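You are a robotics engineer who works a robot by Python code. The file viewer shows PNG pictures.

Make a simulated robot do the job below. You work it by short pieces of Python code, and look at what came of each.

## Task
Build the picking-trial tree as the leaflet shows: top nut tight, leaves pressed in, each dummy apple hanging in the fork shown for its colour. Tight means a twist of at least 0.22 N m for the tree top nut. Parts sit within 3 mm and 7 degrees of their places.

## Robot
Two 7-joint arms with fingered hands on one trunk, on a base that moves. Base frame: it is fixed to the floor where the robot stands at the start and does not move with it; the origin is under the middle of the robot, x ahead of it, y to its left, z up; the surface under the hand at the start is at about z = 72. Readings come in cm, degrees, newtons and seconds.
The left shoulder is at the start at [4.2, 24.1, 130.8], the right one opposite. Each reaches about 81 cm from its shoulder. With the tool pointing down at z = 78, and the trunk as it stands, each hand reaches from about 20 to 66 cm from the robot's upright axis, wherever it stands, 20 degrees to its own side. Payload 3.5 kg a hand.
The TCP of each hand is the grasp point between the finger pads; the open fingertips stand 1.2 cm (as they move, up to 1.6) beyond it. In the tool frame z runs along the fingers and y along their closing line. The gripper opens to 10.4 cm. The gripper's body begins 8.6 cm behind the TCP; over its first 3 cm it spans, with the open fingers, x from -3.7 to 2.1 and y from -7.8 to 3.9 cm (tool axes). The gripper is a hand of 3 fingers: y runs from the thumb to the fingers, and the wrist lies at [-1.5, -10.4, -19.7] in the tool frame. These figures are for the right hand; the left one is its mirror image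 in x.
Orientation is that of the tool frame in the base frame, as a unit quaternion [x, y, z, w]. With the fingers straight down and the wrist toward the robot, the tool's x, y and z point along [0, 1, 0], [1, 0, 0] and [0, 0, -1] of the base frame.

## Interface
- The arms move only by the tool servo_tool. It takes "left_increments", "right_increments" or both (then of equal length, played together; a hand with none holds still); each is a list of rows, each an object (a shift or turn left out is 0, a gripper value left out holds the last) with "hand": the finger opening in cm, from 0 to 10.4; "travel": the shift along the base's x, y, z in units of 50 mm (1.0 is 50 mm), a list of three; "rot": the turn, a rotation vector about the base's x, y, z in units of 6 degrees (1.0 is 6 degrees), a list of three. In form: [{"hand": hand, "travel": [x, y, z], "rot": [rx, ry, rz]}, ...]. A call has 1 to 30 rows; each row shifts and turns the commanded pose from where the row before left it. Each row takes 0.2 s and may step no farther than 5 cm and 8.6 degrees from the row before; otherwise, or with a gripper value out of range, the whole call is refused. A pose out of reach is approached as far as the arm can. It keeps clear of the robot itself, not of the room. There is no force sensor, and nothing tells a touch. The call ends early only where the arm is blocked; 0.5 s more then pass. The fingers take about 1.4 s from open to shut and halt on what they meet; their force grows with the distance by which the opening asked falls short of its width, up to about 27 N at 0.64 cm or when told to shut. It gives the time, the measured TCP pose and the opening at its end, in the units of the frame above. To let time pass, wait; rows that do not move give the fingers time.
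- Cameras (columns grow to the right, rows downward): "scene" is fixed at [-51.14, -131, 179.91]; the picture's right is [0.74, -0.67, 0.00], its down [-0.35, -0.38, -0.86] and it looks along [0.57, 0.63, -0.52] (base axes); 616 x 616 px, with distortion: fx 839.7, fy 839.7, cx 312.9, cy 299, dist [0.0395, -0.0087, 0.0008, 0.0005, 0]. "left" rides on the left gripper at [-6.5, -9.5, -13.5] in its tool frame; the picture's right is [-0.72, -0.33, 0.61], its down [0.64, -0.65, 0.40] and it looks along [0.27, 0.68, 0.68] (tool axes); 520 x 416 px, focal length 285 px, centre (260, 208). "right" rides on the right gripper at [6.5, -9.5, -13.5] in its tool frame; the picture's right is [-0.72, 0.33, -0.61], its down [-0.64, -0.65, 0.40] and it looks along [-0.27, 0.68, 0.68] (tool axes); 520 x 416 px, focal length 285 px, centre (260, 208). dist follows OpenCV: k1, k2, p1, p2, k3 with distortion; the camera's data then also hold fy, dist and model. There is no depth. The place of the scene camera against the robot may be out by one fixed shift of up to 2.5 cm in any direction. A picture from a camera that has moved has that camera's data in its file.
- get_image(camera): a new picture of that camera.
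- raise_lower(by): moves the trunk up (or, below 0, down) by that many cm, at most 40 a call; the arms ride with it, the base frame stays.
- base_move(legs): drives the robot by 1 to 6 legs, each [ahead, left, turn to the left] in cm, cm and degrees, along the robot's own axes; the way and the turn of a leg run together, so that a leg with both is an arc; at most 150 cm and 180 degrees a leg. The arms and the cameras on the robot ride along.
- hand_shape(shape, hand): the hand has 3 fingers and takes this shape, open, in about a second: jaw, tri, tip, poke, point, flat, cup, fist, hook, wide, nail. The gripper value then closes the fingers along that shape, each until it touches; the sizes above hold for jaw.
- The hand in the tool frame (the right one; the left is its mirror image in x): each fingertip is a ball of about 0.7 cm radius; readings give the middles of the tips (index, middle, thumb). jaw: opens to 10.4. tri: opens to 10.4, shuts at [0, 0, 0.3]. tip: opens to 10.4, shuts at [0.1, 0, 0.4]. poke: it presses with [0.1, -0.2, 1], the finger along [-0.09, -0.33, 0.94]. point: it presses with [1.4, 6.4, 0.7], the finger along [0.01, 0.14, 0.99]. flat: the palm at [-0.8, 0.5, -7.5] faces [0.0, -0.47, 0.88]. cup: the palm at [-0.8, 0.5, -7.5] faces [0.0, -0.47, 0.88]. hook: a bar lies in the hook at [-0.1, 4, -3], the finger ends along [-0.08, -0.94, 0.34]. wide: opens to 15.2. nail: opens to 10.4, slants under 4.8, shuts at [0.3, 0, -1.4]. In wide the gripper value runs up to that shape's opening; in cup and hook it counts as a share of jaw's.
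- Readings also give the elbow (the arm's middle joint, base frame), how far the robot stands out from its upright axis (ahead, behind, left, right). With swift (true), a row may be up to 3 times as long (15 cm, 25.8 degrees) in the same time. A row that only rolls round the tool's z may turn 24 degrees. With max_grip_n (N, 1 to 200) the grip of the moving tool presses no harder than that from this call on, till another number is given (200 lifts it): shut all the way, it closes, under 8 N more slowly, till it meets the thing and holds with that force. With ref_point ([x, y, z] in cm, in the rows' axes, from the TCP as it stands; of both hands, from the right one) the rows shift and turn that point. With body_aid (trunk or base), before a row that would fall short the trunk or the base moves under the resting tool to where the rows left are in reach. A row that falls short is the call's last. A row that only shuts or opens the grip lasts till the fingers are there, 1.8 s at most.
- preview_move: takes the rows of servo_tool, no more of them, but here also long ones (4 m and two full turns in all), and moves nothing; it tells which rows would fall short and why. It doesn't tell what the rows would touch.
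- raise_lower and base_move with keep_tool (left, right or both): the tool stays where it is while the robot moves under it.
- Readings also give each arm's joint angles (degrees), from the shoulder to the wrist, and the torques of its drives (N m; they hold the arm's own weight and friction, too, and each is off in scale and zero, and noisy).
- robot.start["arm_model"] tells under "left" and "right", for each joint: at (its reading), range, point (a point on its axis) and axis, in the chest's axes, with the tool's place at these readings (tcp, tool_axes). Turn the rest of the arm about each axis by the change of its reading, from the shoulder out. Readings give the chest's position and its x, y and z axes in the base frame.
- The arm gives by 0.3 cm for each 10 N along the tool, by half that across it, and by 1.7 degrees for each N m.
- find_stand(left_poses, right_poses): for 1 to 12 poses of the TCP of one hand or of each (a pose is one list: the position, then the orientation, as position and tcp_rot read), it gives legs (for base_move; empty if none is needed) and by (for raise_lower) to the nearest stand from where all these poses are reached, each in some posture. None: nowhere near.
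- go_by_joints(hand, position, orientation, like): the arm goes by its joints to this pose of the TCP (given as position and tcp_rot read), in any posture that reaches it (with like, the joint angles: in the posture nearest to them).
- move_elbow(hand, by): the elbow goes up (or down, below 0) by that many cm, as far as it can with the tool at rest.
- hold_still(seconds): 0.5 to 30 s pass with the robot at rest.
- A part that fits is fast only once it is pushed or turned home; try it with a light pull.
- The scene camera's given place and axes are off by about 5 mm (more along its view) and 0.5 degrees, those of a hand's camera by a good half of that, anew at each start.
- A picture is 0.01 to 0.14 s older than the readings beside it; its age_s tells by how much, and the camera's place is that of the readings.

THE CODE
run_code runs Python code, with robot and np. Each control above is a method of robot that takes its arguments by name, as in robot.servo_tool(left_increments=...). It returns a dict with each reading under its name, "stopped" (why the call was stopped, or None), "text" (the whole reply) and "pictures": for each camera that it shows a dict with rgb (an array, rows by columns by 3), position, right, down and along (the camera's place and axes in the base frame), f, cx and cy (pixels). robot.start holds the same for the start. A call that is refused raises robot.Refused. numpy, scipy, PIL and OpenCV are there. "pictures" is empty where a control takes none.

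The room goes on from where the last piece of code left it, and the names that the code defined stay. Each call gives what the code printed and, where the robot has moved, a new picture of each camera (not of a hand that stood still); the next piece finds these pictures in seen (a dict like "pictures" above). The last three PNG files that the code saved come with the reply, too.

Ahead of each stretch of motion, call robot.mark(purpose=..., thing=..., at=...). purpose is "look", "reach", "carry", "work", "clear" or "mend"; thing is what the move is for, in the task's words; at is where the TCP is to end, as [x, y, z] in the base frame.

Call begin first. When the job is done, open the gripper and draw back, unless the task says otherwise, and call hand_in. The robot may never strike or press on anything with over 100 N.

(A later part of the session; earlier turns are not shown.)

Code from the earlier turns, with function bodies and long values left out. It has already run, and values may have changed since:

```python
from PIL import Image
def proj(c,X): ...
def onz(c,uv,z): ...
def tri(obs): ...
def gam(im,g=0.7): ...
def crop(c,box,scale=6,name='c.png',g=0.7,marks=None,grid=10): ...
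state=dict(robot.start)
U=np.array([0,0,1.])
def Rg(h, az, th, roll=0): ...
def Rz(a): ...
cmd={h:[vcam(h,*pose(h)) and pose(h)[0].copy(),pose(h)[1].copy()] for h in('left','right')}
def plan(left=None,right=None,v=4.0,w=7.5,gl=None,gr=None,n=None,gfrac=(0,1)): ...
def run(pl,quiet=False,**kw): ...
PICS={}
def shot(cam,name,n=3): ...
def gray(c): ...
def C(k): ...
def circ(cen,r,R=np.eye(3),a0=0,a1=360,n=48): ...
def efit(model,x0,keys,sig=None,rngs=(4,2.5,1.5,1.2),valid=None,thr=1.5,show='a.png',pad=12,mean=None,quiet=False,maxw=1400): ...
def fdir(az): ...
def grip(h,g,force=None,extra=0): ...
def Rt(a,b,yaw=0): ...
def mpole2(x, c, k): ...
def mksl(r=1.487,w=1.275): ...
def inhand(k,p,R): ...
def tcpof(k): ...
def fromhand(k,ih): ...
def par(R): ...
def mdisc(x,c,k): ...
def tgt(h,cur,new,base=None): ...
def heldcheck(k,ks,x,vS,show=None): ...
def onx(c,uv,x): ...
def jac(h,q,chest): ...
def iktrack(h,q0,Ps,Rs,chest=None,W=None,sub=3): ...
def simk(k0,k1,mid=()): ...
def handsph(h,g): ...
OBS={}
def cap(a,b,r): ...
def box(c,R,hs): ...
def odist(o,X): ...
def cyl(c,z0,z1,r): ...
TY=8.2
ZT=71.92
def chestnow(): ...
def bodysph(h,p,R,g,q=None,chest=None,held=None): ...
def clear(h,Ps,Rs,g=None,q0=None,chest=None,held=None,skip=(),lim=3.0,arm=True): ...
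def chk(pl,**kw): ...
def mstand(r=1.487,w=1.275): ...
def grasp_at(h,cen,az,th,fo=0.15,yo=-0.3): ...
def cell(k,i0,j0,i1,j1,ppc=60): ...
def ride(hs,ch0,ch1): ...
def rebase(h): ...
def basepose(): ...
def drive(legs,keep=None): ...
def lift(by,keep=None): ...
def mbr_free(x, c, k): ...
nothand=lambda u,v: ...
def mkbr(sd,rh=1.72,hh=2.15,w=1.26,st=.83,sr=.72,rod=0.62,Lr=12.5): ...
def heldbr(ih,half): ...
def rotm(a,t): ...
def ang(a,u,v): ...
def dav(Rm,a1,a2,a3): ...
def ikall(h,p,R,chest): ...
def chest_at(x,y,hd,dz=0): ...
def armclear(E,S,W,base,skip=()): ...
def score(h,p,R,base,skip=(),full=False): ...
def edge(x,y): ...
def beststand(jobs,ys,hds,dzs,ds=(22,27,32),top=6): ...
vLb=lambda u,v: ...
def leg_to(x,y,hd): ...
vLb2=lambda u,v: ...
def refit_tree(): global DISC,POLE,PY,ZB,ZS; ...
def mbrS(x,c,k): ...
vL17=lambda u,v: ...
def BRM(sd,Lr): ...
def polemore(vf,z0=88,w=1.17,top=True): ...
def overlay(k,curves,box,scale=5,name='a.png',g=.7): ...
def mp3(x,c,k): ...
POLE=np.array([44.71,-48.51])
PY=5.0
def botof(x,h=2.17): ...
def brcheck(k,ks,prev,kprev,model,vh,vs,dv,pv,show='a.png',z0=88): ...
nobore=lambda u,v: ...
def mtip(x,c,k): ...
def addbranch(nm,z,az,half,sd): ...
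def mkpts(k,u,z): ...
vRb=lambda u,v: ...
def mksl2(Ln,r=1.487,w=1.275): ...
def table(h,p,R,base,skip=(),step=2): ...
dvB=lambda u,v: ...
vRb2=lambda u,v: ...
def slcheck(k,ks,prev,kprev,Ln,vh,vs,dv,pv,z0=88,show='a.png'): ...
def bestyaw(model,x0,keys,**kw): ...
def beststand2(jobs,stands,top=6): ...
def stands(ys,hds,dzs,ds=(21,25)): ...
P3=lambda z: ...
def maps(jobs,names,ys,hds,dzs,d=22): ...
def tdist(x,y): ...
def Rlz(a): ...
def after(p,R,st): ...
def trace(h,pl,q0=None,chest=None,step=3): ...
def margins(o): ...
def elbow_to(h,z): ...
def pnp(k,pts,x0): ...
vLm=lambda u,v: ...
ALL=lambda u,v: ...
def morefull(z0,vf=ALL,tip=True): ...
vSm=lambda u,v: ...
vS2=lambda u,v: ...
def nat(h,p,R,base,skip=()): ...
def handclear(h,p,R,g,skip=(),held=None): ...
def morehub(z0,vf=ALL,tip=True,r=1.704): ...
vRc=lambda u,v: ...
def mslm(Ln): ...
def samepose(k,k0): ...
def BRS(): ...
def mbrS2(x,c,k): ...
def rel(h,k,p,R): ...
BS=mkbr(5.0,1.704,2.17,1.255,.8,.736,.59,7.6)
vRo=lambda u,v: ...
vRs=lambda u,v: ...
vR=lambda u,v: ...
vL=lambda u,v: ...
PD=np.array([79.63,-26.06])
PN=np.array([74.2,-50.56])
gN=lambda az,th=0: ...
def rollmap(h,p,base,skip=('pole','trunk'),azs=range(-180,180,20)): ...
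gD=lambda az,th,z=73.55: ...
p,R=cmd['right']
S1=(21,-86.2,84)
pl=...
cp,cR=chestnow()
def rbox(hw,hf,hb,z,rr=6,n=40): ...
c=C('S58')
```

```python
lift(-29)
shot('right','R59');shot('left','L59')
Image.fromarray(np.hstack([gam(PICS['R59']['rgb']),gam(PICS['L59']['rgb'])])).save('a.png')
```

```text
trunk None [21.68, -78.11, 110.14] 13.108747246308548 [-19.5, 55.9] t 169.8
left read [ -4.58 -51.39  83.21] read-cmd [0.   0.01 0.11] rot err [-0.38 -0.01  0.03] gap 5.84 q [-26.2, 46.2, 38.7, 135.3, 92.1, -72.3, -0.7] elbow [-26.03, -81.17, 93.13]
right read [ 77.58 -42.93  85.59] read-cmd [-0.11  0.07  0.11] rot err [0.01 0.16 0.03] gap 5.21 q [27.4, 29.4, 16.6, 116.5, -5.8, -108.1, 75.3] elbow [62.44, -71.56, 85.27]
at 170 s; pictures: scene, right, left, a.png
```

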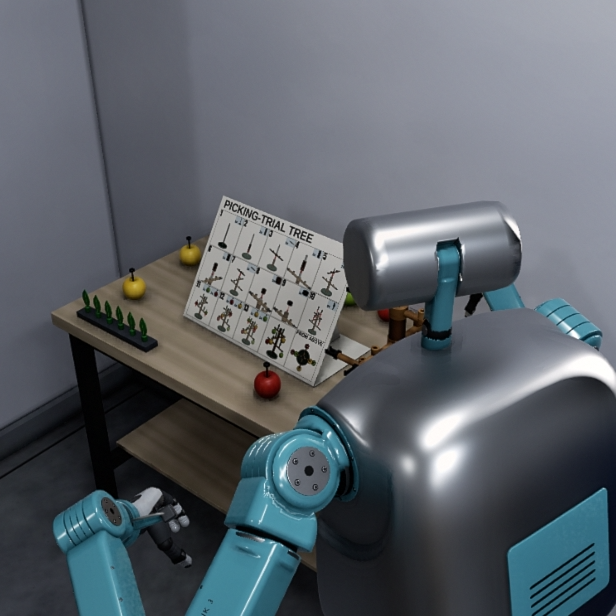

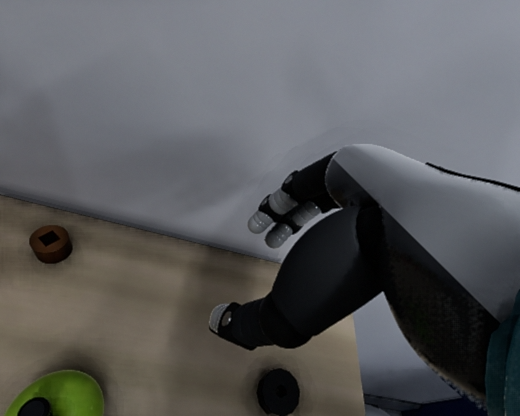

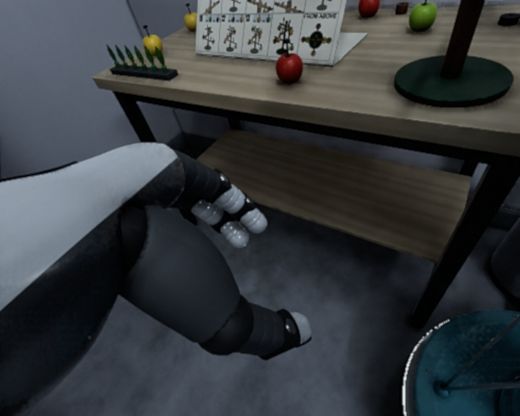

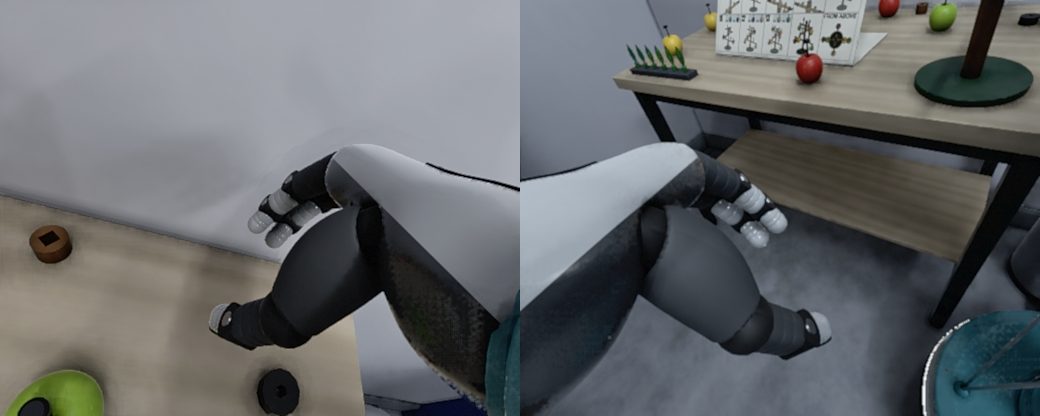

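```python
mD=mksl2(2.0)
xD=efit(mD,[*PD,73.95,0,0,66],['R59'],sig=[.5,.5,.02,.05,.05,10],show='b.png')
crop(PICS['R59'],(248,358,312,416),12,'c.png',g=.4)
gp,gR=grasp_at('right',[*xD[:2],73.55],78,20)
o=ikall('right',*cmd['right'],chestnow());q,mg,E,S,W=o
pl=plan(right=[(np.array([78.4,-33,83]),gR),(gp-gR[:,2]*4.5,gR),(gp,gR)],v=3)
for zt in (85,92,97,102):
    ok=(mg>3)&(q[:,5]<0)&(E[:,0]>60)
    i=np.argmin(np.abs(E[:,2]-zt)+100*(~ok));print('start',q[i].round(0),E[i].round(0))
    clear('right',pl['right']['P'],pl['right']['R'],q0=q[i],skip=('slD',),lim=6)
```

```text
fit [79.658, -25.951, 73.947, 0.001, 0.001, 37.457] sd [0.011, 0.014, 0.02, 0.05, 0.05, 2.047] {'R59': (52, 0.32)}
start [  28.   27.   17.  116.   -8. -107.   73.] [ 61. -71.  85.]
right clearances {('wall', 'hand'): (0.6, 10), ('t2', 'fore'): (-0.2, 8), ('table', 'hand'): (0.1, 10), ('t3', 'upper'): (4.3, 10), ('red2', 'hand'): (3.3, 10), ('t2', 'upper'): (4.2, 10), ('t2s0', 'fore'): (5.6, 10), ('green1_s', 'hand'): (5.3, 10), ('red2_s', 'hand'): (5.8, 9)} end q [ 58.  20.  -1.  50. -21. -75.  93.] max ik err 0.0 elbow [ 58.38 -58.25  91.49]
start [  22.   51.    4.  116.   15. -106.  100.] [ 70. -76.  92.]
right clearances {('wall', 'hand'): (0.6, 10), ('t2', 'fore'): (1.4, 10), ('table', 'hand'): (0.1, 10), ('red2', 'hand'): (3.3, 10), ('green1_s', 'hand'): (5.3, 10), ('red2_s', 'hand'): (5.8, 9), ('t2', 'upper'): (5.5, 10), ('t3', 'upper'): (5.8, 10)} end q [ 60.  29. -23.  50.  -3. -77. 103.] max ik err 0.0 elbow [ 61.77 -59.21  93.16]
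start [  23.   64.   -5.  116.   25. -101.  113.] [ 73. -77.  97.]
right clearances {('wall', 'hand'): (0.6, 10), ('t2', 'fore'): (1.9, 10), ('table', 'hand'): (0.1, 10), ('red2', 'hand'): (3.3, 10), ('green1_s', 'hand'): (5.3, 10), ('red2_s', 'hand'): (5.8, 9), ('t2', 'upper'): (5.9, 10)} end q [ 62.  32. -32.  50.   4. -77. 107.] max ik err 0.0 elbow [ 62.87 -59.36  94.1 ]
start [ 31.  76. -22. 116.  34. -95. 125.] [ 75. -77. 102.]
right clearances {('wall', 'hand'): (0.6, 10), ('t2', 'fore'): (2.3, 10), ('table', 'hand'): (0.1, 10), ('red2', 'hand'): (3.3, 10), ('green1_s', 'hand'): (5.3, 10), ('red2_s', 'hand'): (5.8, 9)} end q [ 64.  35. -41.  50.  10. -76. 111.] max ik err 0.0 elbow [ 63.76 -59.41  95.08]
at 170 s; pictures: b.png, c.png
```

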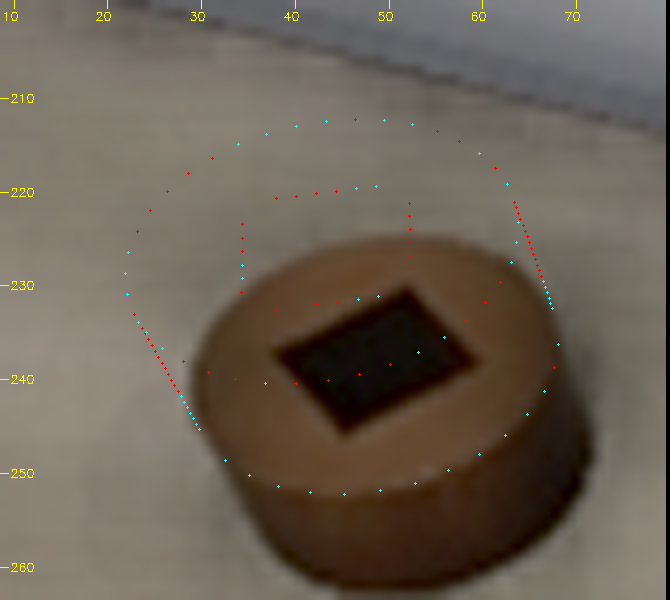

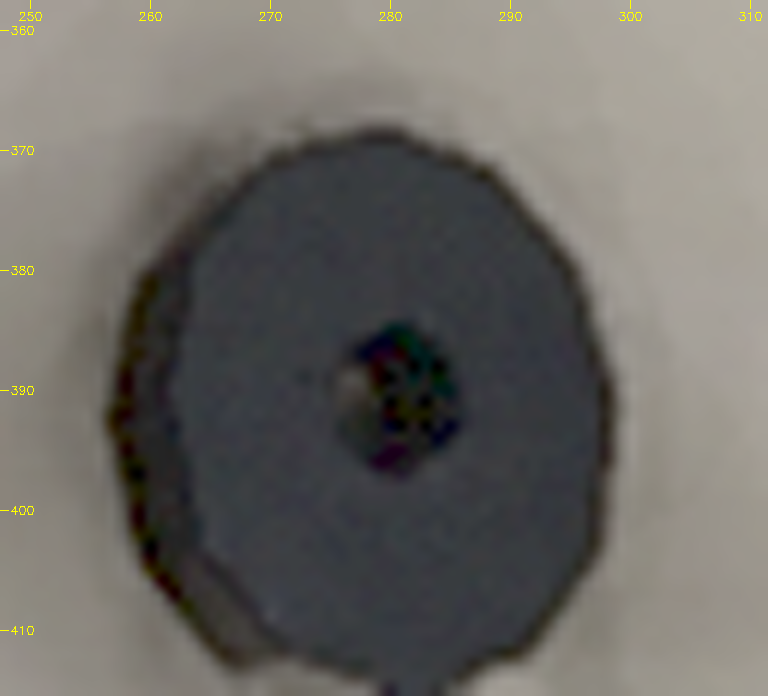

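```python
xD=efit(mD,[*PD,71.95,0,0,66],['R59'],sig=[.5,.5,.02,.05,.05,10],show='b.png')
elbow_to('right',104)
gp,gR=grasp_at('right',[*xD[:2],73.55],80,20)
pl=plan(right=[(np.array([78.4,-33,83]),gR),(gp-gR[:,2]*4.5,gR),(gp,gR)],v=3)
clear('right',pl['right']['P'],pl['right']['R'],skip=('slD',),lim=6)
trace('right',pl,step=2)
```

```text
fit [79.652, -25.945, 71.967, 0.0, 0.002, 65.536] sd [0.009, 0.012, 0.019, 0.05, 0.049, 1.482] {'R59': (117, 0.15)}
elbow None t 171.8
right read [ 77.65 -43.07  85.48] read-cmd [-0.04 -0.07  0.  ] rot err [0.01 0.16 0.03] gap 5.21 q [34.5, 78.0, -27.1, 116.2, 35.6, -93.2, 127.0] elbow [75.57, -77.36, 103.71]
right clearances {('wall', 'hand'): (0.6, 10), ('t2', 'fore'): (2.8, 10), ('table', 'hand'): (0.1, 10), ('red2', 'hand'): (3.4, 10), ('green1_s', 'hand'): (5.3, 10), ('red2_s', 'hand'): (5.9, 9)} end q [ 64.  36. -43.  52.  13. -76. 111.] max ik err 0.0 elbow [ 64.49 -59.86  95.24]
   [ 78. -40.  85.] [ 42.  69. -30. 110.  31. -98. 121.] 0.0 [ 74. -74. 100.]
   [ 78. -35.  84.] [ 53.  57. -35.  94.  23. -99. 115.] 0.0 [ 72. -68.  98.]
   [ 79. -30.  81.] [ 60.  47. -39.  77.  18. -92. 111.] 0.0 [ 69. -64.  96.]
   [ 80. -27.  76.] [ 63.  40. -42.  60.  14. -81. 110.] 0.0 [ 66. -61.  96.]
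   [ 80. -26.  74.] [ 64.  36. -43.  52.  13. -76. 111.] 0.0 [ 64. -60.  95.]
at 172 s; pictures: scene, b.png
```

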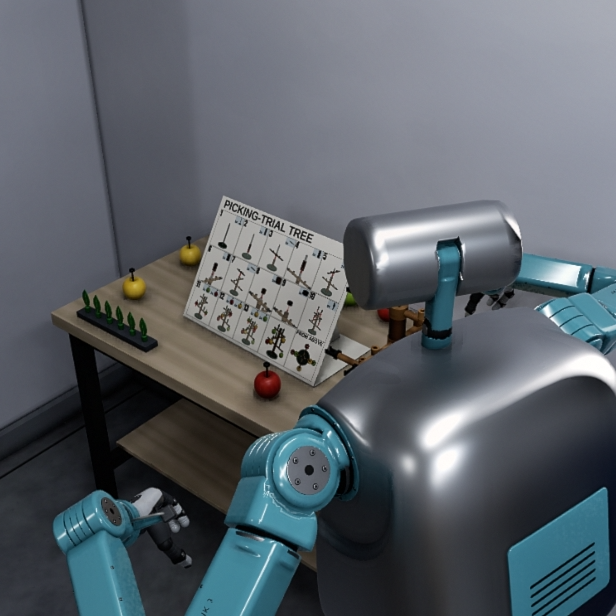

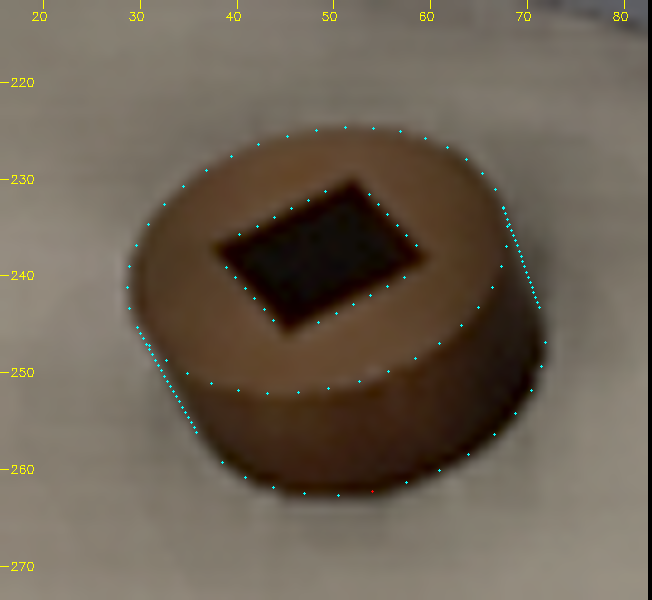

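```python
n=fdir(TY)
c=C('R59')
def wl(d,z,y0=-120,y1=0): return np.array([n*d+fdir(TY+90)*t+U*z for t in np.linspace(y0,y1,30)])
crop(PICS['R59'],(340,360,500,416),8,'a.png',g=.5,marks=[proj(c,wl(81.2,0,-140,-60)),proj(c,wl(81.2,10,-140,-60))])
crop(PICS['R59'],(60,190,200,260),9,'b.png',g=.8,marks=[proj(c,wl(80,ZT,-48,-40)),proj(c,wl(81.2,ZT,-48,-40))])
c=C('R57')
crop(PICS['R57'],(230,300,500,416),5,'c.png',g=.5,marks=[proj(c,wl(81.2,0,-140,-90)),proj(c,wl(81.2,10,-140,-90))])
```

```text
at 172 s; pictures: a.png, b.png, c.png
```

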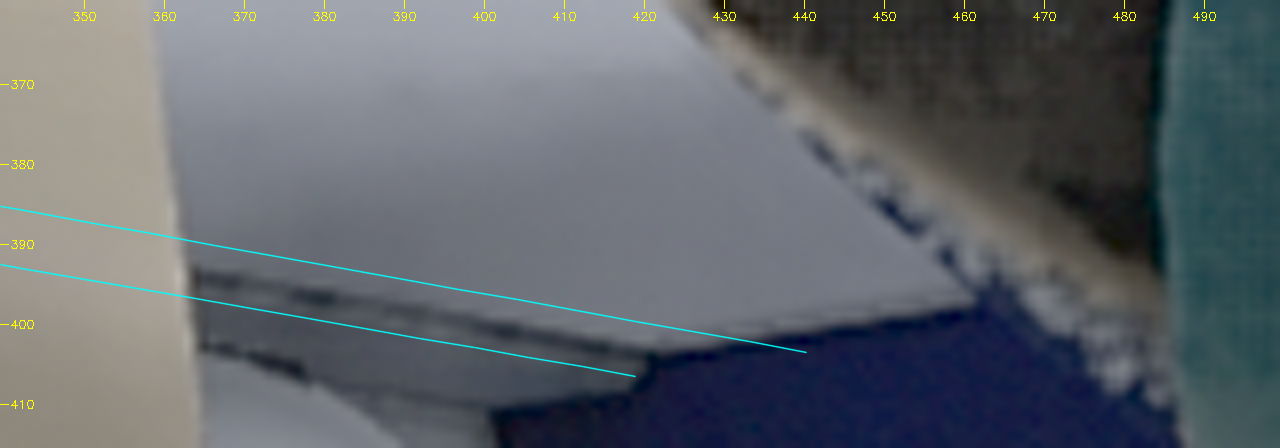

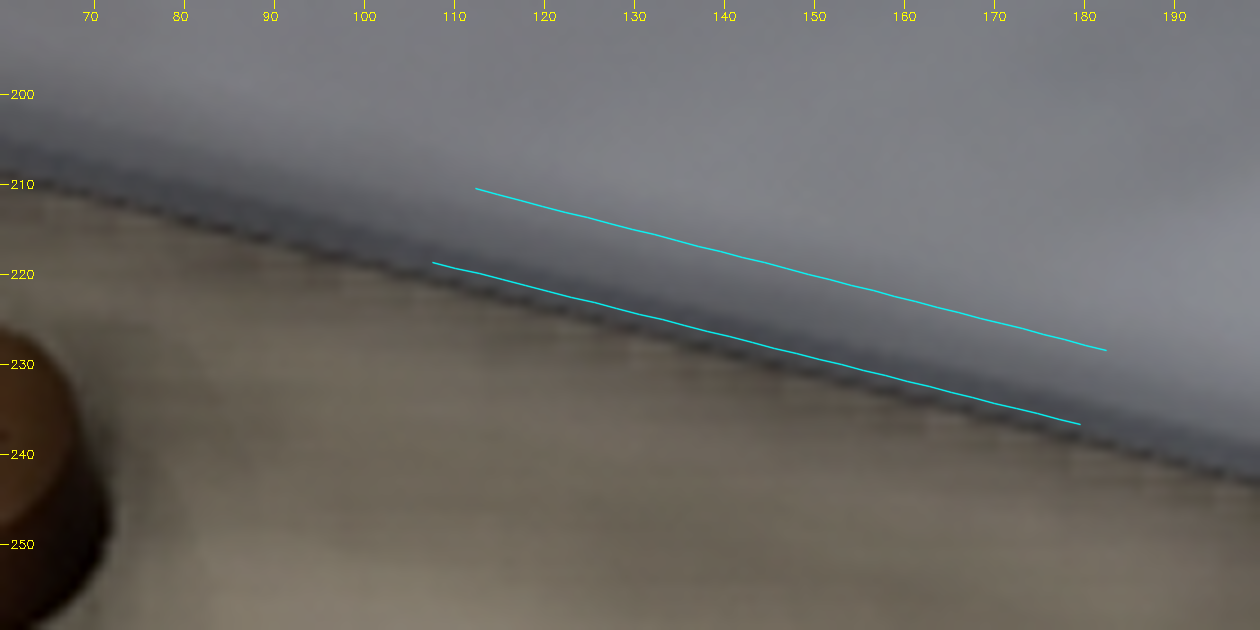

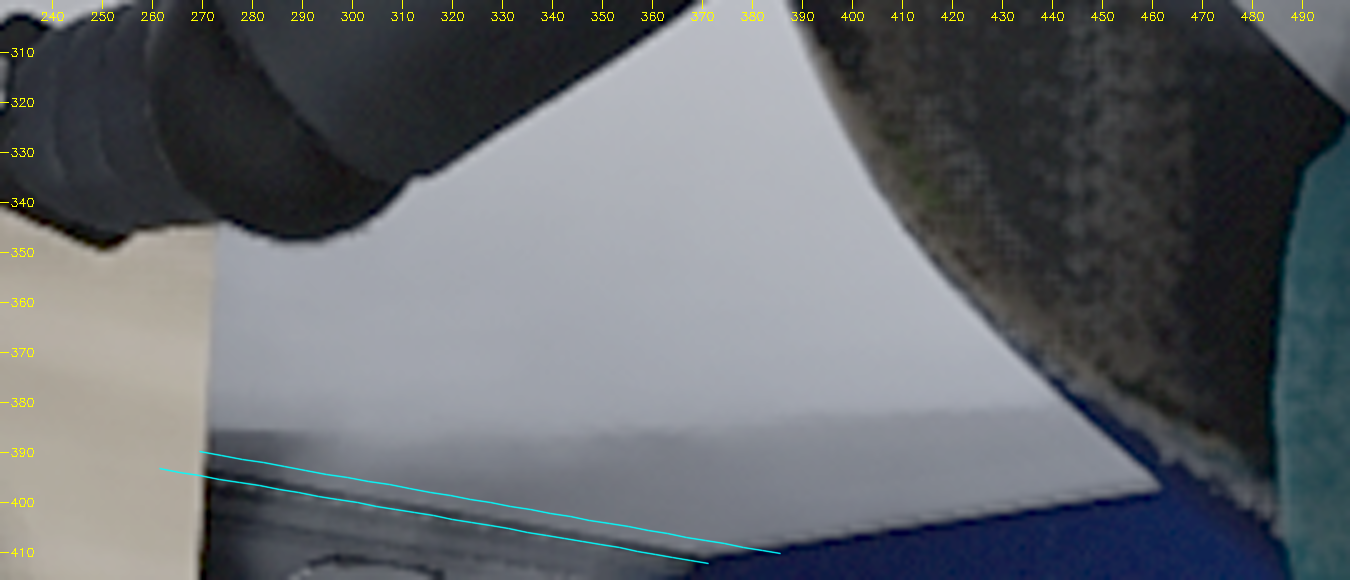

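```python
OBS['wall']=box(n*84.9+U*120,Rz(TY),[5,200,120])
PD=xD[:2].copy()
b=(*basepose(),-21)
for az in (50,65,150,165,180,195,210):
    for th in ((10,22) if az<90 else (-5,-12,-20)):
        g=grasp_at('right',[*PD,73.4],az,th,fo=0.2)
        print(az,th,handclear('right',*g,4.6,skip=('slD',)),nat('right',*g,b,skip=('slD',)))
```

```text
50 10 {'table': 0.1, 'wall': 0.6, 'red2': 2.1} (-99, None)
50 22 {'table': -0.1, 'wall': 1.0, 'red2': 2.3} (-99, None)
65 10 {'table': 0.1, 'wall': -0.2, 'red2': 2.8} (-99, None)
65 22 {'table': -0.1, 'wall': 0.3, 'red2': 2.9} (10, array([ 86.,  35., -98.,  42.,  49., -73., 138.]))
150 -5 {'table': 0.3, 'wall': -0.2, 'red2': 2.2} (26, array([ 61.,  39., -29.,  50.,  30., -57.,  20.]))
150 -12 {'table': 0.2, 'wall': 0.2, 'red2': 1.8, 'red2_s': 2.6} (30, array([  96.,   45., -117.,   50.,   66.,  -39.,   49.]))
150 -20 {'table': 0.1, 'wall': 0.5, 'red2': 1.3, 'red2_s': 1.7} (24, array([  96.,   40., -120.,   49.,   62.,  -44.,   52.]))
165 -5 {'table': 0.3, 'wall': 0.7, 'red2': 1.1, 'red2_s': 2.6} (17, array([ 62.,  41., -30.,  47.,  45., -52.,  -2.]))
165 -12 {'table': 0.2, 'wall': 1.1, 'red2': 0.8, 'red2_s': 2.1} (26, array([ 60.,  39., -28.,  51.,  33., -54.,   2.]))
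165 -20 {'table': 0.1, 'wall': 1.4, 'red2': 0.4, 'red2_s': 1.5} (30, array([  96.,   47., -116.,   55.,   60.,  -35.,   38.]))
180 -5 {'table': 0.3, 'wall': 1.4, 'red2': 0.4, 'red2_s': 1.9} (6, array([ 67.,  42., -35.,  38.,  64., -50., -29.]))
180 -12 {'table': 0.2, 'wall': 2.1, 'red2': 0.2, 'red2_s': 1.6} (16, array([ 61.,  42., -30.,  48.,  50., -50., -21.]))
180 -20 {'table': 0.1, 'wall': 2.1, 'green1_s': 2.2, 'red2': -0.1, 'red2_s': 1.3} (27, array([ 56.,  40., -26.,  55.,  36., -51., -15.]))
195 -5 {'table': 0.3, 'wall': -1.0, 'red2': 0.1, 'red2_s': 1.8} (-99, None)
195 -12 {'table': 0.2, 'wall': 1.4, 'red2': 0.1, 'red2_s': 1.8} (5, array([ 66.,  42., -35.,  38.,  70., -50., -49.]))
195 -20 {'table': 0.1, 'red2': 0.0, 'red2_s': 1.9} (16, array([ 58.,  43., -27.,  51.,  55., -48., -40.]))
210 -5 {'table': 0.3, 'wall': -3.6, 'red2': 0.2, 'red2_s': 1.8} (-99, None)
210 -12 {'table': 0.2, 'wall': -1.3, 'red2': 0.2, 'red2_s': 1.8} (-99, None)
210 -20 {'table': 0.1, 'wall': 1.2, 'red2': 0.2, 'red2_s': 1.9} (5, array([ 64.,  43., -33.,  40.,  76., -50., -69.]))
at 172 s; pictures: none, as the robot has not moved
```

```python
gp,gR=grasp_at('right',[*PD,73.3],163,-10,fo=-0.1)
print(handclear('right',gp,gR,4.4,skip=('slD',)))
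hovD=(gp+np.array([-1.0,-2.5,6.0]),gR)
pl=plan(right=[(np.array([77.3,-35,84.5]),Rg('right',140,0)),hovD],v=3,gr=4.4)
q1=clear('right',pl['right']['P'],pl['right']['R'],skip=('slD',),lim=5,g=5.2)
trace('right',pl,step=2)
print(robot.preview_move(right_increments=pl['right']['rows'])['text'])
b=basepose()
print('az  ',' '.join('%3d'%a for a in range(-180,180,20)))
for hd in (83,70,55):
  for dz in (0,8,16,24):
    print(hd,dz,' '.join('%3d'%max(-9,s) for s in rollmap('right',[*POLE,107.0],(b[0],b[1],hd,dz))),'ins',nat('right',*grasp_at('right',[*POLE,108.5],192,-10),(b[0],b[1],hd,dz),skip=('pole','trunk')))
```

```text
{'table': 0.1, 'wall': 1.2, 'red2': 0.8, 'red2_s': 2.1}
right clearances {('wall', 'hand'): (2.4, 14), ('red2', 'hand'): (4.6, 14), ('red2_s', 'hand'): (4.5, 14)} end q [ 62.  53. -42.  69.  44. -61.  17.] max ik err 0.0 elbow [ 70.59 -65.35  98.51]
   [ 78. -43.  85.] [ 35.  79. -28. 116.  36. -90. 120.] 0.0 [ 76. -77. 104.]
   [ 77. -41.  85.] [ 37.  79. -29. 113.  37. -84. 105.] 0.0 [ 76. -77. 104.]
   [ 77. -39.  85.] [ 42.  75. -30. 108.  39. -80.  86.] 0.0 [ 75. -76. 103.]
   [ 77. -37.  85.] [ 48.  71. -33. 101.  42. -77.  67.] 0.0 [ 75. -74. 102.]
   [ 77. -34.  84.] [ 54.  65. -36.  92.  44. -74.  47.] 0.0 [ 74. -71. 101.]
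   [ 78. -30.  81.] [ 60.  58. -40.  78.  43. -65.  28.] 0.0 [ 72. -67.  99.]
   [ 79. -28.  79.] [ 62.  53. -42.  69.  44. -61.  17.] 0.0 [ 71. -65.  99.]
every row is in reach
right fingertips at the last pose, as now bent (base frame): [[79.2, -24.8, 78.8], [80.8, -25.3, 79.1], [77.9, -31.6, 79.0]]
az   -180 -160 -140 -120 -100 -80 -60 -40 -20   0  20  40  60  80 100 120 140 160
83 0   6   9  16  24  30  30  30  28  20  13   7   3  -3  -3   3   9  11   7 ins (6, array([ 103.,   55., -107.,  138.,   48.,  -74.,   69.]))
83 8  13  16  22  30  30  30  30  30  27  24  16   6  -7   0   9  18  18  14 ins (12, array([ 14.,  21., -21., 132.,  12., -98.,   9.]))
83 16  25  28  30  30  30  30  30  30  30  23  13   1  -4   5  13  21  27  25 ins (23, array([  4.,  18., -20., 121.,   6., -81.,   5.]))
83 24  30  30  30  30  30  30  30  30  26  13   2   2   5  12  19  27  30  30 ins (30, array([ -1.,  15., -20., 108.,   2., -65.,   2.]))
70 0  18  22  29  30  30  30  30  24  15  10   5  -2  -6   4   5  12  20  19 ins (18, array([ 101.,   38., -104.,  126.,   51.,  -68.,   63.]))
70 8  25  29  30  30  30  30  30  28  22  16   6  -4  -2   7  18  25  29  26 ins (24, array([  99.,   32., -120.,  120.,   38.,  -57.,   74.]))
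70 16  30  30  30  30  30  30  30  27  19   8  -5  -2   4  11  21  28  30  30 ins (30, array([  79.,   32., -113.,  110.,   27.,  -56.,   69.]))
70 24  30  30  30  30  30  30  -9  -9  -9  -9  -9  -9  16  19  27  30  30  30 ins (30, array([  69.,   28., -115.,   96.,   18.,  -49.,   73.]))
55 0  30  30  30  30  30  30  20   9  -9  -9  -7   2   5   8  13  20  29  30 ins (30, array([  98.,   20., -100.,  111.,   56.,  -62.,   52.]))
55 8  30  30  30  30  30  26  14  -9  -9  -9  -9  -1   5  10  16  22  30  30 ins (30, array([  96.,   15., -114.,  105.,   46.,  -51.,   62.]))
55 16  30  30  30  30  29  15  -9  -9  -9  -9  -9  -9  -2   9  16  23  30  30 ins (30, array([  81.,   14., -115.,   95.,   36.,  -47.,   60.]))
55 24  30  30  30  29  -9  -9  -9  -9  -9  -9  -9  -9  -9  -4  11  20  28  30 ins (30, array([  68.,   11., -113.,   81.,   27.,  -41.,   58.]))
at 172 s; pictures: scene
```

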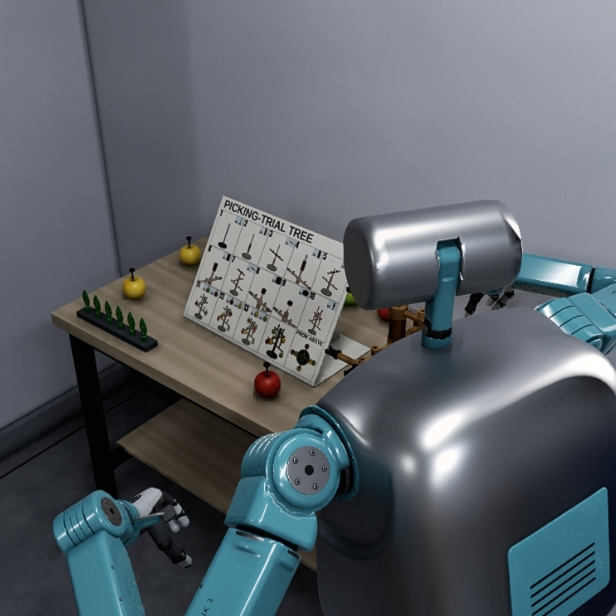

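```python
run(pl)
shot('right','R60')
xD=efit(mD,xD,['R60'],sig=[.5,.5,.02,.05,.05,10],show='a.png',valid={'R60':lambda u,v:(u<300)})
```

```text
right read [ 78.73 -28.27  79.43] read-cmd [ 0.09 -0.14  0.13] rot err [ 0.03  0.13 -0.32] gap 4.5 q [61.7, 52.6, -40.4, 69.0, 43.2, -61.0, 16.4] elbow [70.52, -65.23, 98.27]
fit [80.099, -26.202, 72.01, 0.004, -0.009, 65.499] sd [0.014, 0.01, 0.018, 0.05, 0.05, 1.533] {'R60': (105, 0.19)}
at 175 s; pictures: scene, right, a.png
```

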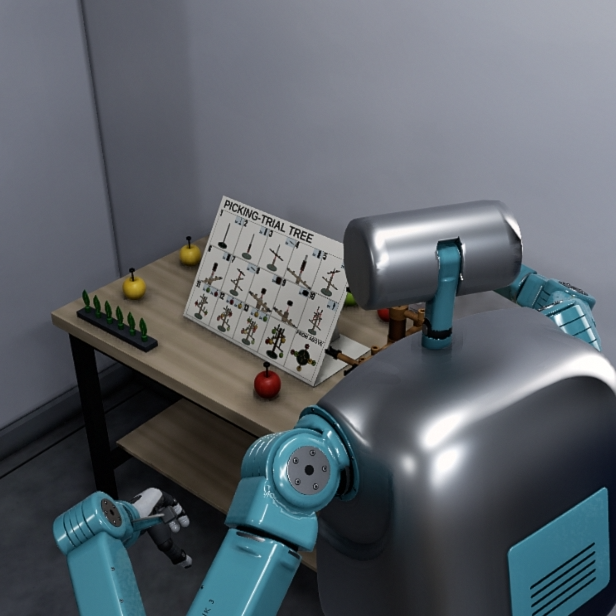

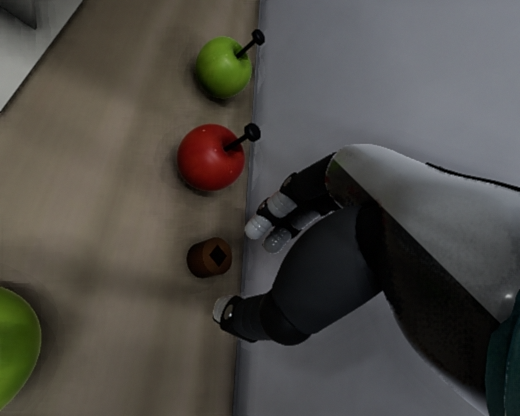

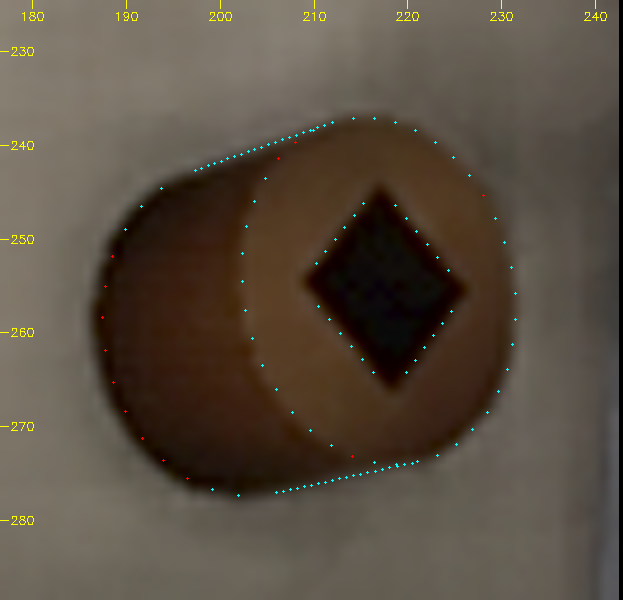

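```python
xDf=efit(mD,xD,['R60'],sig=[.5,.5,.5,.05,.05,10],show=None)
xDf2=efit(mD,[*PD,71.95,0,0,66],['R59'],sig=[.5,.5,.5,.05,.05,10],show=None)
print(tri([(C('R60'),proj(C('R60'),xD[:3]+U*2)),(C('R59'),proj(C('R59'),np.r_[PD,73.967]))]))
c=C('R60')
for v in (10,100,270,380):
    g=gray(PICS['R60'])[v-3:v+4].mean(0);u0=int(proj(c,wl(80,ZT,-60,0))[np.argmin(np.abs(proj(c,wl(80,ZT,-60,0))[:,1]-v)),0]);u=u0-8+np.argmin(g[u0-8:u0+9]);print(v,u0,u,onz(c,(u,v),ZT)@n)
def mball(x,c,k):
    d=np.array(x[:3])-c['position'];D=np.linalg.norm(d);d/=D;e=np.cross(d,U);e/=np.linalg.norm(e);R=np.c_[e,np.cross(d,e),d];r=x[3]
    return circ(np.array(x[:3])-d*r*r/D,r*np.sqrt(1-r*r/D/D),R,n=48)
def mknob(x,c,k): return circ(x[:3],x[3],n=24)
a2=efit(mball,[76.42,-18.34,74.5,2.7],['R60'],sig=[1,1,.05,.3],show='a.png',rngs=(8,4,2,1.5))
crop(PICS['R60'],(170,15,290,200),5,'b.png')
print(tcpof('R60')[0],cmd['right'][0],state['right_fingertips'])
```

```text
fit [79.905, -26.335, 72.286, -0.001, -0.009, 65.213] sd [0.028, 0.019, 0.04, 0.049, 0.05, 1.494] {'R60': (115, 0.14)}
fit [79.561, -26.072, 72.186, -0.005, 0.002, 65.493] sd [0.024, 0.033, 0.059, 0.05, 0.049, 1.491] {'R59': (116, 0.12)}
(array([ 78.84, -27.05,  75.84]), [array([ 0.4, -0.4]), array([0.3, 0.3])])
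10 256 257 79.71360692634977
100 252 250 79.64164561465341
270 240 241 80.09669465183937
380 233 234 80.15324387018904
fit [76.738, -18.474, 74.501, 2.841] sd [0.028, 0.049, 0.05, 0.01] {'R60': (45, 0.35)}
[ 78.8  -28.32  79.4 ] [ 78.64 -28.13  79.3 ] [[0.5, 2.84, 0.37], [-1.05, 2.89, 0.39], [-0.02, -2.93, 0.3]]
at 175 s; pictures: a.png, b.png
```

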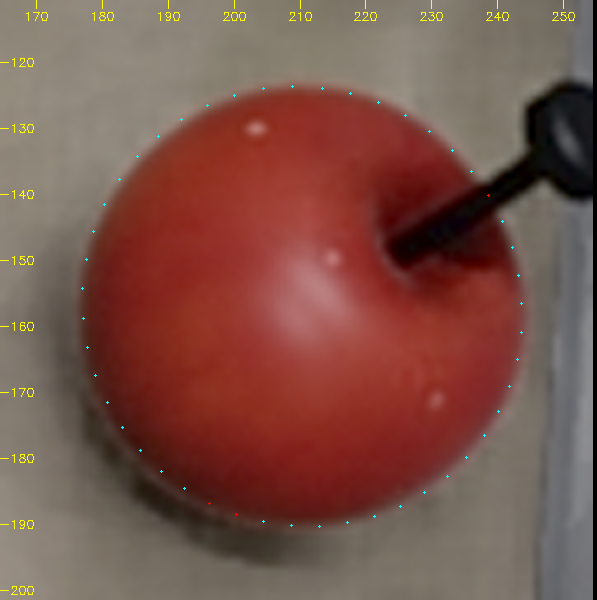

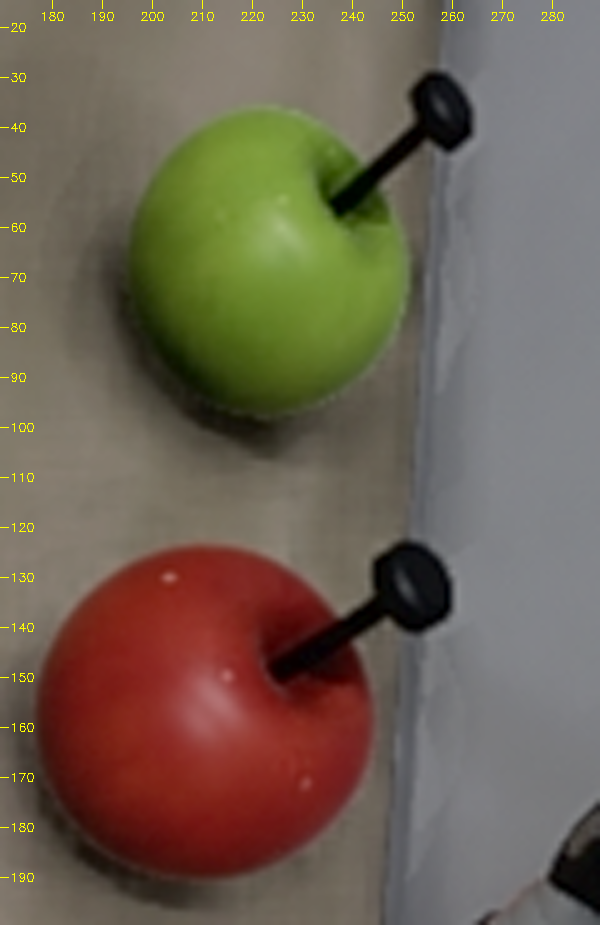

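```python
PD=np.array([79.82,-26.09]);OBS['red2']=cap([76.5,-18.35,74.55],[76.5,-18.35,74.6],2.8)
gp,gR=grasp_at('right',[*PD,73.36],165,-10,fo=-0.1,yo=-0.1)
pl=plan(right=[(gp+np.array([-0.2,-0.15,2.6]),gR),(gp,gR)],v=1.6)
chk(pl,skip=('slD',))
run(pl)
shot('right','R61')
xD1=efit(mD,[*PD,72.05,0,0,65.4],['R61'],sig=[.5,.5,.3,.05,.05,10],show='a.png',valid={'R61':lambda u,v:(v<283)&(v>243)&(u<268)},rngs=(6,4,2,1.5))
print(inhand('R61',xD1[:3]+U,Rz(0))[0])
```

```text
right clearances {('wall', 'hand'): (1.3, 7), ('red2', 'hand'): (0.9, 7), ('red2_s', 'hand'): (2.4, 7), ('table', 'hand'): (0.2, 7)} end q [ 64.  44. -42.  50.  44. -50.   6.] max ik err 0.0 elbow [ 67.61 -62.24  96.72]
right read [ 79.75 -26.    73.31] read-cmd [ 0.   -0.03 -0.05] rot err [-0.05  0.17  0.  ] gap 4.5 q [63.3, 44.0, -41.2, 50.0, 44.4, -49.6, 5.5] elbow [67.33, -62.13, 96.56]
fit [79.485, -26.257, 72.543, -0.015, -0.004, 65.569] sd [0.043, 0.031, 0.05, 0.05, 0.05, 1.304] {'R61': (52, 0.26)}
[ 0.1  -0.38 -0.16]
at 177 s; pictures: scene, right, a.png
```

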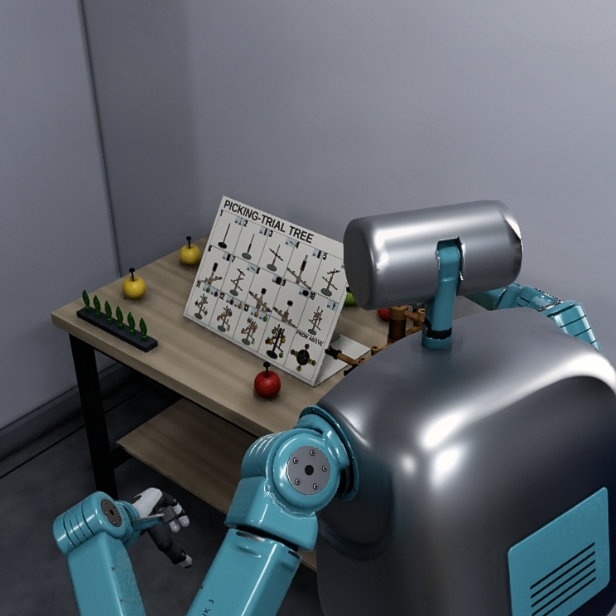

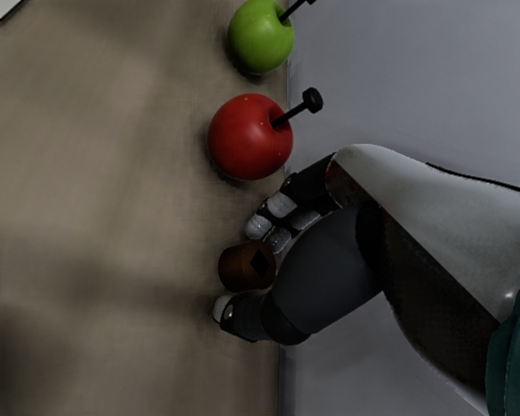

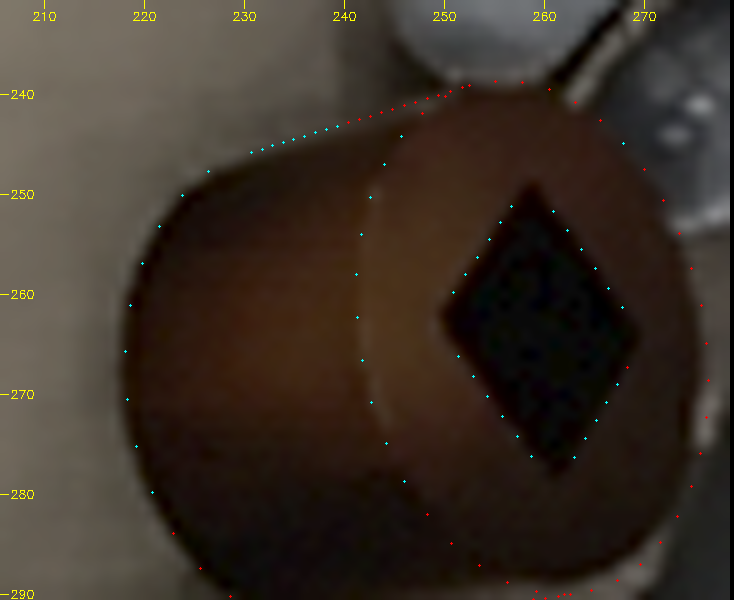

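```python
mD2=mksl()
vD=lambda u,v:~((u>245)&(v<244))&~((u>263)&(v<255))&~((v>289)&(u<262))
xD1=efit(mD2,[*PD,72.05,0,0,65.4,2.05],['R61'],sig=[.5,.5,.3,.05,.05,10,.2],show='a.png',valid={'R61':vD},rngs=(5,3,2,1.5))
print(inhand('R61',xD1[:3]+U,Rz(0))[0])
xD0=efit(mD2,[*PD,72.05,0,0,65.4,2.05],['R60'],sig=[.5,.5,.3,.05,.05,10,.2],show=None)
xD0=efit(mD2,[*PD,72.05,0,0,65.4,2.05],['R59'],sig=[.5,.5,.3,.05,.05,10,.2],show=None)
```

```text
fit [79.754, -26.078, 72.086, 0.0, -0.011, 65.543, 2.154] sd [0.032, 0.021, 0.048, 0.05, 0.049, 1.35, 0.018] {'R61': (75, 0.16)}
[-0.04 -0.13  0.32]
fit [79.954, -26.302, 72.088, -0.0, -0.011, 65.197, 2.138] sd [0.029, 0.02, 0.055, 0.049, 0.05, 1.445, 0.022] {'R60': (116, 0.1)}
fit [79.608, -26.006, 71.96, 0.004, -0.003, 65.462, 2.129] sd [0.026, 0.035, 0.076, 0.05, 0.049, 1.456, 0.027] {'R59': (118, 0.08)}
at 177 s; pictures: a.png
```

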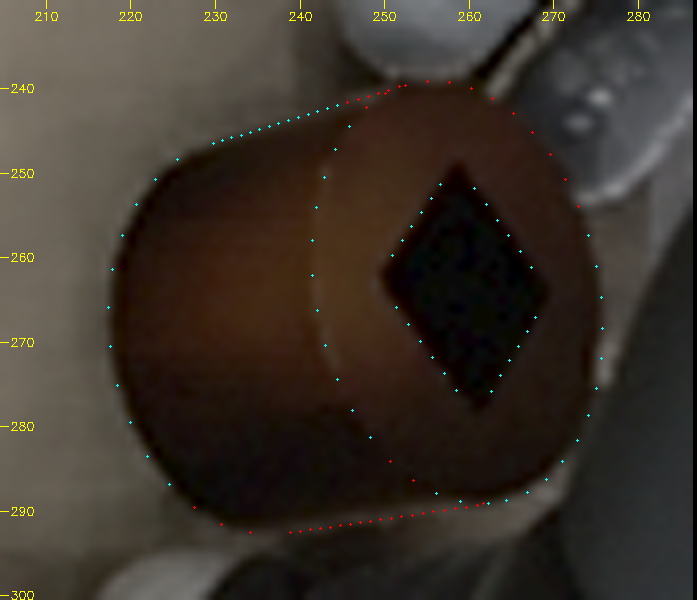

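```python
grip('right',0,force=10)
robot.mark(purpose='carry',thing='cap sleeve',at=[*map(float,POLE),103.9])
p,R=cmd['right']
pl=plan(right=[(p+np.array([-0.1,-0.1,1.5]),R),(p+np.array([-2.5,-4,6]),R)],v=2.5)
chk(pl,skip=('slD',),g=3)
run(pl)
shot('right','R62')
mD=mksl2(2.14)
p,R=fromhand('R62',inhand('R61',xD1[:3],Rt(*xD1[3:6])));x0=np.r_[p,par(R)]
vDh=lambda u,v:~((u>243)&(v<248))&~((u>263)&(v<258))&~((v>284)&(u<262))
x62=efit(mD,x0,['R62'],sig=[.3,.3,.3,4,4,5],valid={'R62':vDh},rngs=(5,3,2,1.5));print(x0)
print(inhand('R62',x62[:3]+Rt(*x62[3:6])[:,2]*1.07,Rz(0))[0])
```

```text
right gap 2.54 tips [[0.69, 1.84, 0.31], [-1.18, 1.56, 0.38], [0.03, -2.4, 0.27]] stopped None t 178.7
right clearances {('table', 'hand'): (0.2, 0), ('wall', 'hand'): (1.4, 0), ('red2', 'hand'): (1.2, 0), ('red2_s', 'hand'): (2.5, 0)} end q [ 57.  56. -39.  78.  44. -62.  19.] max ik err 0.0 elbow [ 71.48 -67.49  98.15]
right read [ 77.44 -30.06  79.38] read-cmd [ 0.19 -0.09  0.02] rot err [-0.05  0.17  0.  ] gap 2.12 q [58.2, 57.4, -41.2, 77.6, 45.4, -61.1, 19.5] elbow [71.8, -67.65, 98.76]
fit [77.403, -30.42, 78.133, -1.442, -1.029, 70.306] sd [0.031, 0.027, 0.038, 0.37, 0.351, 1.277] {'R62': (63, 0.14)}
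[ 77.5  -30.2   78.11  -0.08  -0.1   65.5 ]
[ 0.01 -0.35  0.23]
at 181 s; pictures: scene, right, a.png
```

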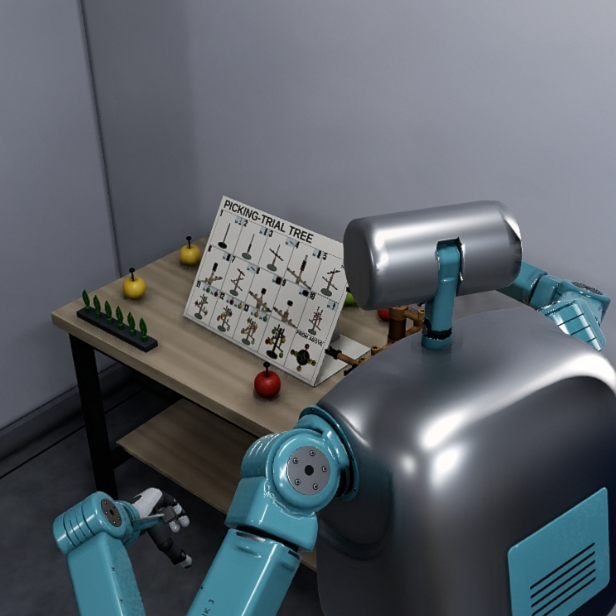

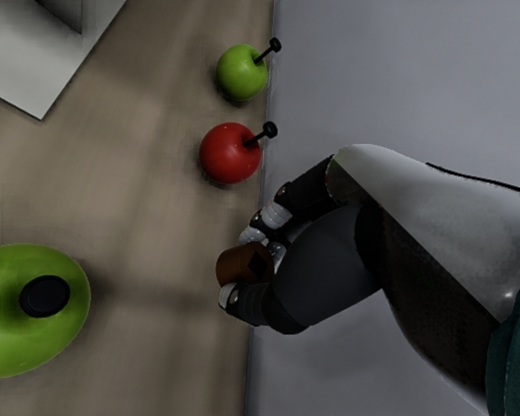

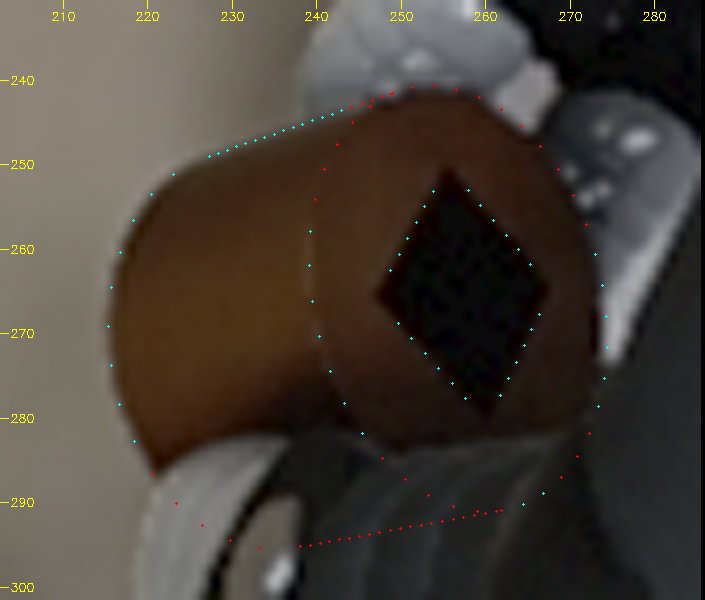

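```python
b=basepose()
pl_=np.array([*POLE,94.6])-fdir(PY)*9.8
for hd in (83,72,60):
    for dz in (8,16):
        o=[(az,th,nat('left',*grasp_at('left',pl_,az,th,fo=0,yo=0),(b[0],b[1],hd,dz),skip=('t2','t2s1'))[0]) for az,th in ((5,30),(5,45),(5,60))]
        o2=[(az,th,nat('left',*grasp_at('left',[*POLE,90],az,th),(b[0],b[1],hd,dz),skip=('trunk',))[0],handclear('left',*grasp_at('left',[*POLE,90],az,th),5,skip=('trunk','pole'))) for az,th in ((50,70),(35,80))]
        print(hd,dz,o,o2)
print(handclear('left',*grasp_at('left',pl_,5,45,fo=0,yo=0),4,skip=('t2',)))
for dz in (0,6,10):
    print(dz,[nat('right',*grasp_at('right',[*PN,73.0],az,0),(b[0],b[1],83,dz),skip=('nut',)) for az in (140,170,200)])
```

```text
83 8 [(5, 30, 26), (5, 45, 24), (5, 60, 23)] [(50, 70, -99, {'t1': 2.6, 't2': -0.3, 't2s1': -0.1, 't3': 0.3}), (35, 80, -99, {'t1': 2.2, 't2': 0.1, 't2s1': 0.8})]
83 16 [(5, 30, 26), (5, 45, 24), (5, 60, 5)] [(50, 70, -99, {'t1': 2.6, 't2': -0.3, 't2s1': -0.1, 't3': 0.3}), (35, 80, -99, {'t1': 2.2, 't2': 0.1, 't2s1': 0.8})]
72 8 [(5, 30, 26), (5, 45, 24), (5, 60, 23)] [(50, 70, -99, {'t1': 2.6, 't2': -0.3, 't2s1': -0.1, 't3': 0.3}), (35, 80, -99, {'t1': 2.2, 't2': 0.1, 't2s1': 0.8})]
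72 16 [(5, 30, 27), (5, 45, 26), (5, 60, 8)] [(50, 70, -99, {'t1': 2.6, 't2': -0.3, 't2s1': -0.1, 't3': 0.3}), (35, 80, -99, {'t1': 2.2, 't2': 0.1, 't2s1': 0.8})]
60 8 [(5, 30, 26), (5, 45, 24), (5, 60, 21)] [(50, 70, -9, {'t1': 2.6, 't2': -0.3, 't2s1': -0.1, 't3': 0.3}), (35, 80, 6, {'t1': 2.2, 't2': 0.1, 't2s1': 0.8})]
60 16 [(5, 30, 27), (5, 45, 28), (5, 60, 9)] [(50, 70, -99, {'t1': 2.6, 't2': -0.3, 't2s1': -0.1, 't3': 0.3}), (35, 80, -99, {'t1': 2.2, 't2': 0.1, 't2s1': 0.8})]
{'t2s1': 2.4}
0 [(30, array([  5.,  30.,  -3.,  67.,   8., -38.,  39.])), (30, array([  7.,  34.,  -2.,  59.,  54., -31., -25.])), (21, array([ 20.,  37.,  -9.,  36.,  89., -46., -82.]))]
6 [(30, array([ 15.,  25.,  -9.,  40.,   6., -21.,  39.])), (16, array([ 25.,  28., -13.,  18.,  97., -22., -74.])), (-99, None)]
10 [(-99, None), (-99, None), (-99, None)]
at 181 s; pictures: none, as the robot has not moved
```

```python
cur=rel('right','R62',x62[:3],Rt(*x62[3:6]));base0=[c.copy() for c in cmd['right']]
lift(35)
Rtar=Rz(PY+90)
hov=tgt('right',cur,(np.array([*POLE,107.3])+np.array([3.0,0,0]),Rtar),base0)
pl=plan(right=[(np.array([60,-43,112]),hov[1]),hov],v=3.5)
hbD=np.array([[0,-0.35,0.25,1.8]])
chk(pl,g=3,held=hbD);trace('right',pl,step=2)
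r=robot.preview_move(right_increments=pl['right']['rows']);print(r['text'])
```

```text
trunk None [20.84, -85.68, 145.12] 0.721945925413371 [-54.5, 20.9] t 185.1
left read [ -4.65 -51.36 117.9 ] read-cmd [-0.07  0.04 -0.2 ] rot err [0.24 0.05 0.05] gap 5.84 q [-18.0, 53.6, 19.8, 123.2, 89.0, -69.6, 2.1] elbow [-27.83, -81.24, 127.92]
right read [ 77.38 -30.14 114.4 ] read-cmd [ 0.13 -0.17  0.04] rot err [0.28 0.01 0.03] gap 2.12 q [56.4, 35.9, -27.1, 46.4, 32.8, -59.1, -0.7] elbow [63.93, -66.6, 133.01]
right clearances {('pole', 'held'): (1.2, 13), ('pole', 'hand'): (2.2, 13)} end q [ 13.  41. -32. 124.  17. -77.  27.] max ik err 0.0 elbow [ 64.14 -81.19 122.25]
   [ 76. -31. 114.] [ 54.  37. -27.  52.  33. -61.   1.] 0.0 [ 65. -67. 132.]
   [ 73. -34. 114.] [ 41.  44. -25.  74.  37. -66.   5.] 0.0 [ 67. -72. 130.]
   [ 67. -38. 113.] [ 30.  49. -23.  92.  40. -67.   9.] 0.0 [ 68. -76. 128.]
   [ 62. -42. 112.] [ 22.  51. -22. 105.  40. -66.  11.] 0.0 [ 69. -80. 128.]
   [ 56. -45. 111.] [ 17.  50. -24. 115.  34. -69.  18.] 0.0 [ 68. -81. 126.]
   [ 51. -47. 110.] [ 14.  44. -29. 122.  23. -74.  25.] 0.0 [ 66. -81. 124.]
   [ 48. -48. 109.] [ 13.  41. -32. 124.  17. -77.  27.] 0.0 [ 64. -81. 122.]
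every row is in reach
right fingertips at the last pose, as now bent (base frame): [[46.9, -46.7, 108.1], [48.6, -46.6, 108.5], [48.1, -50.3, 108.3]]
at 185 s; pictures: scene, right, left
```

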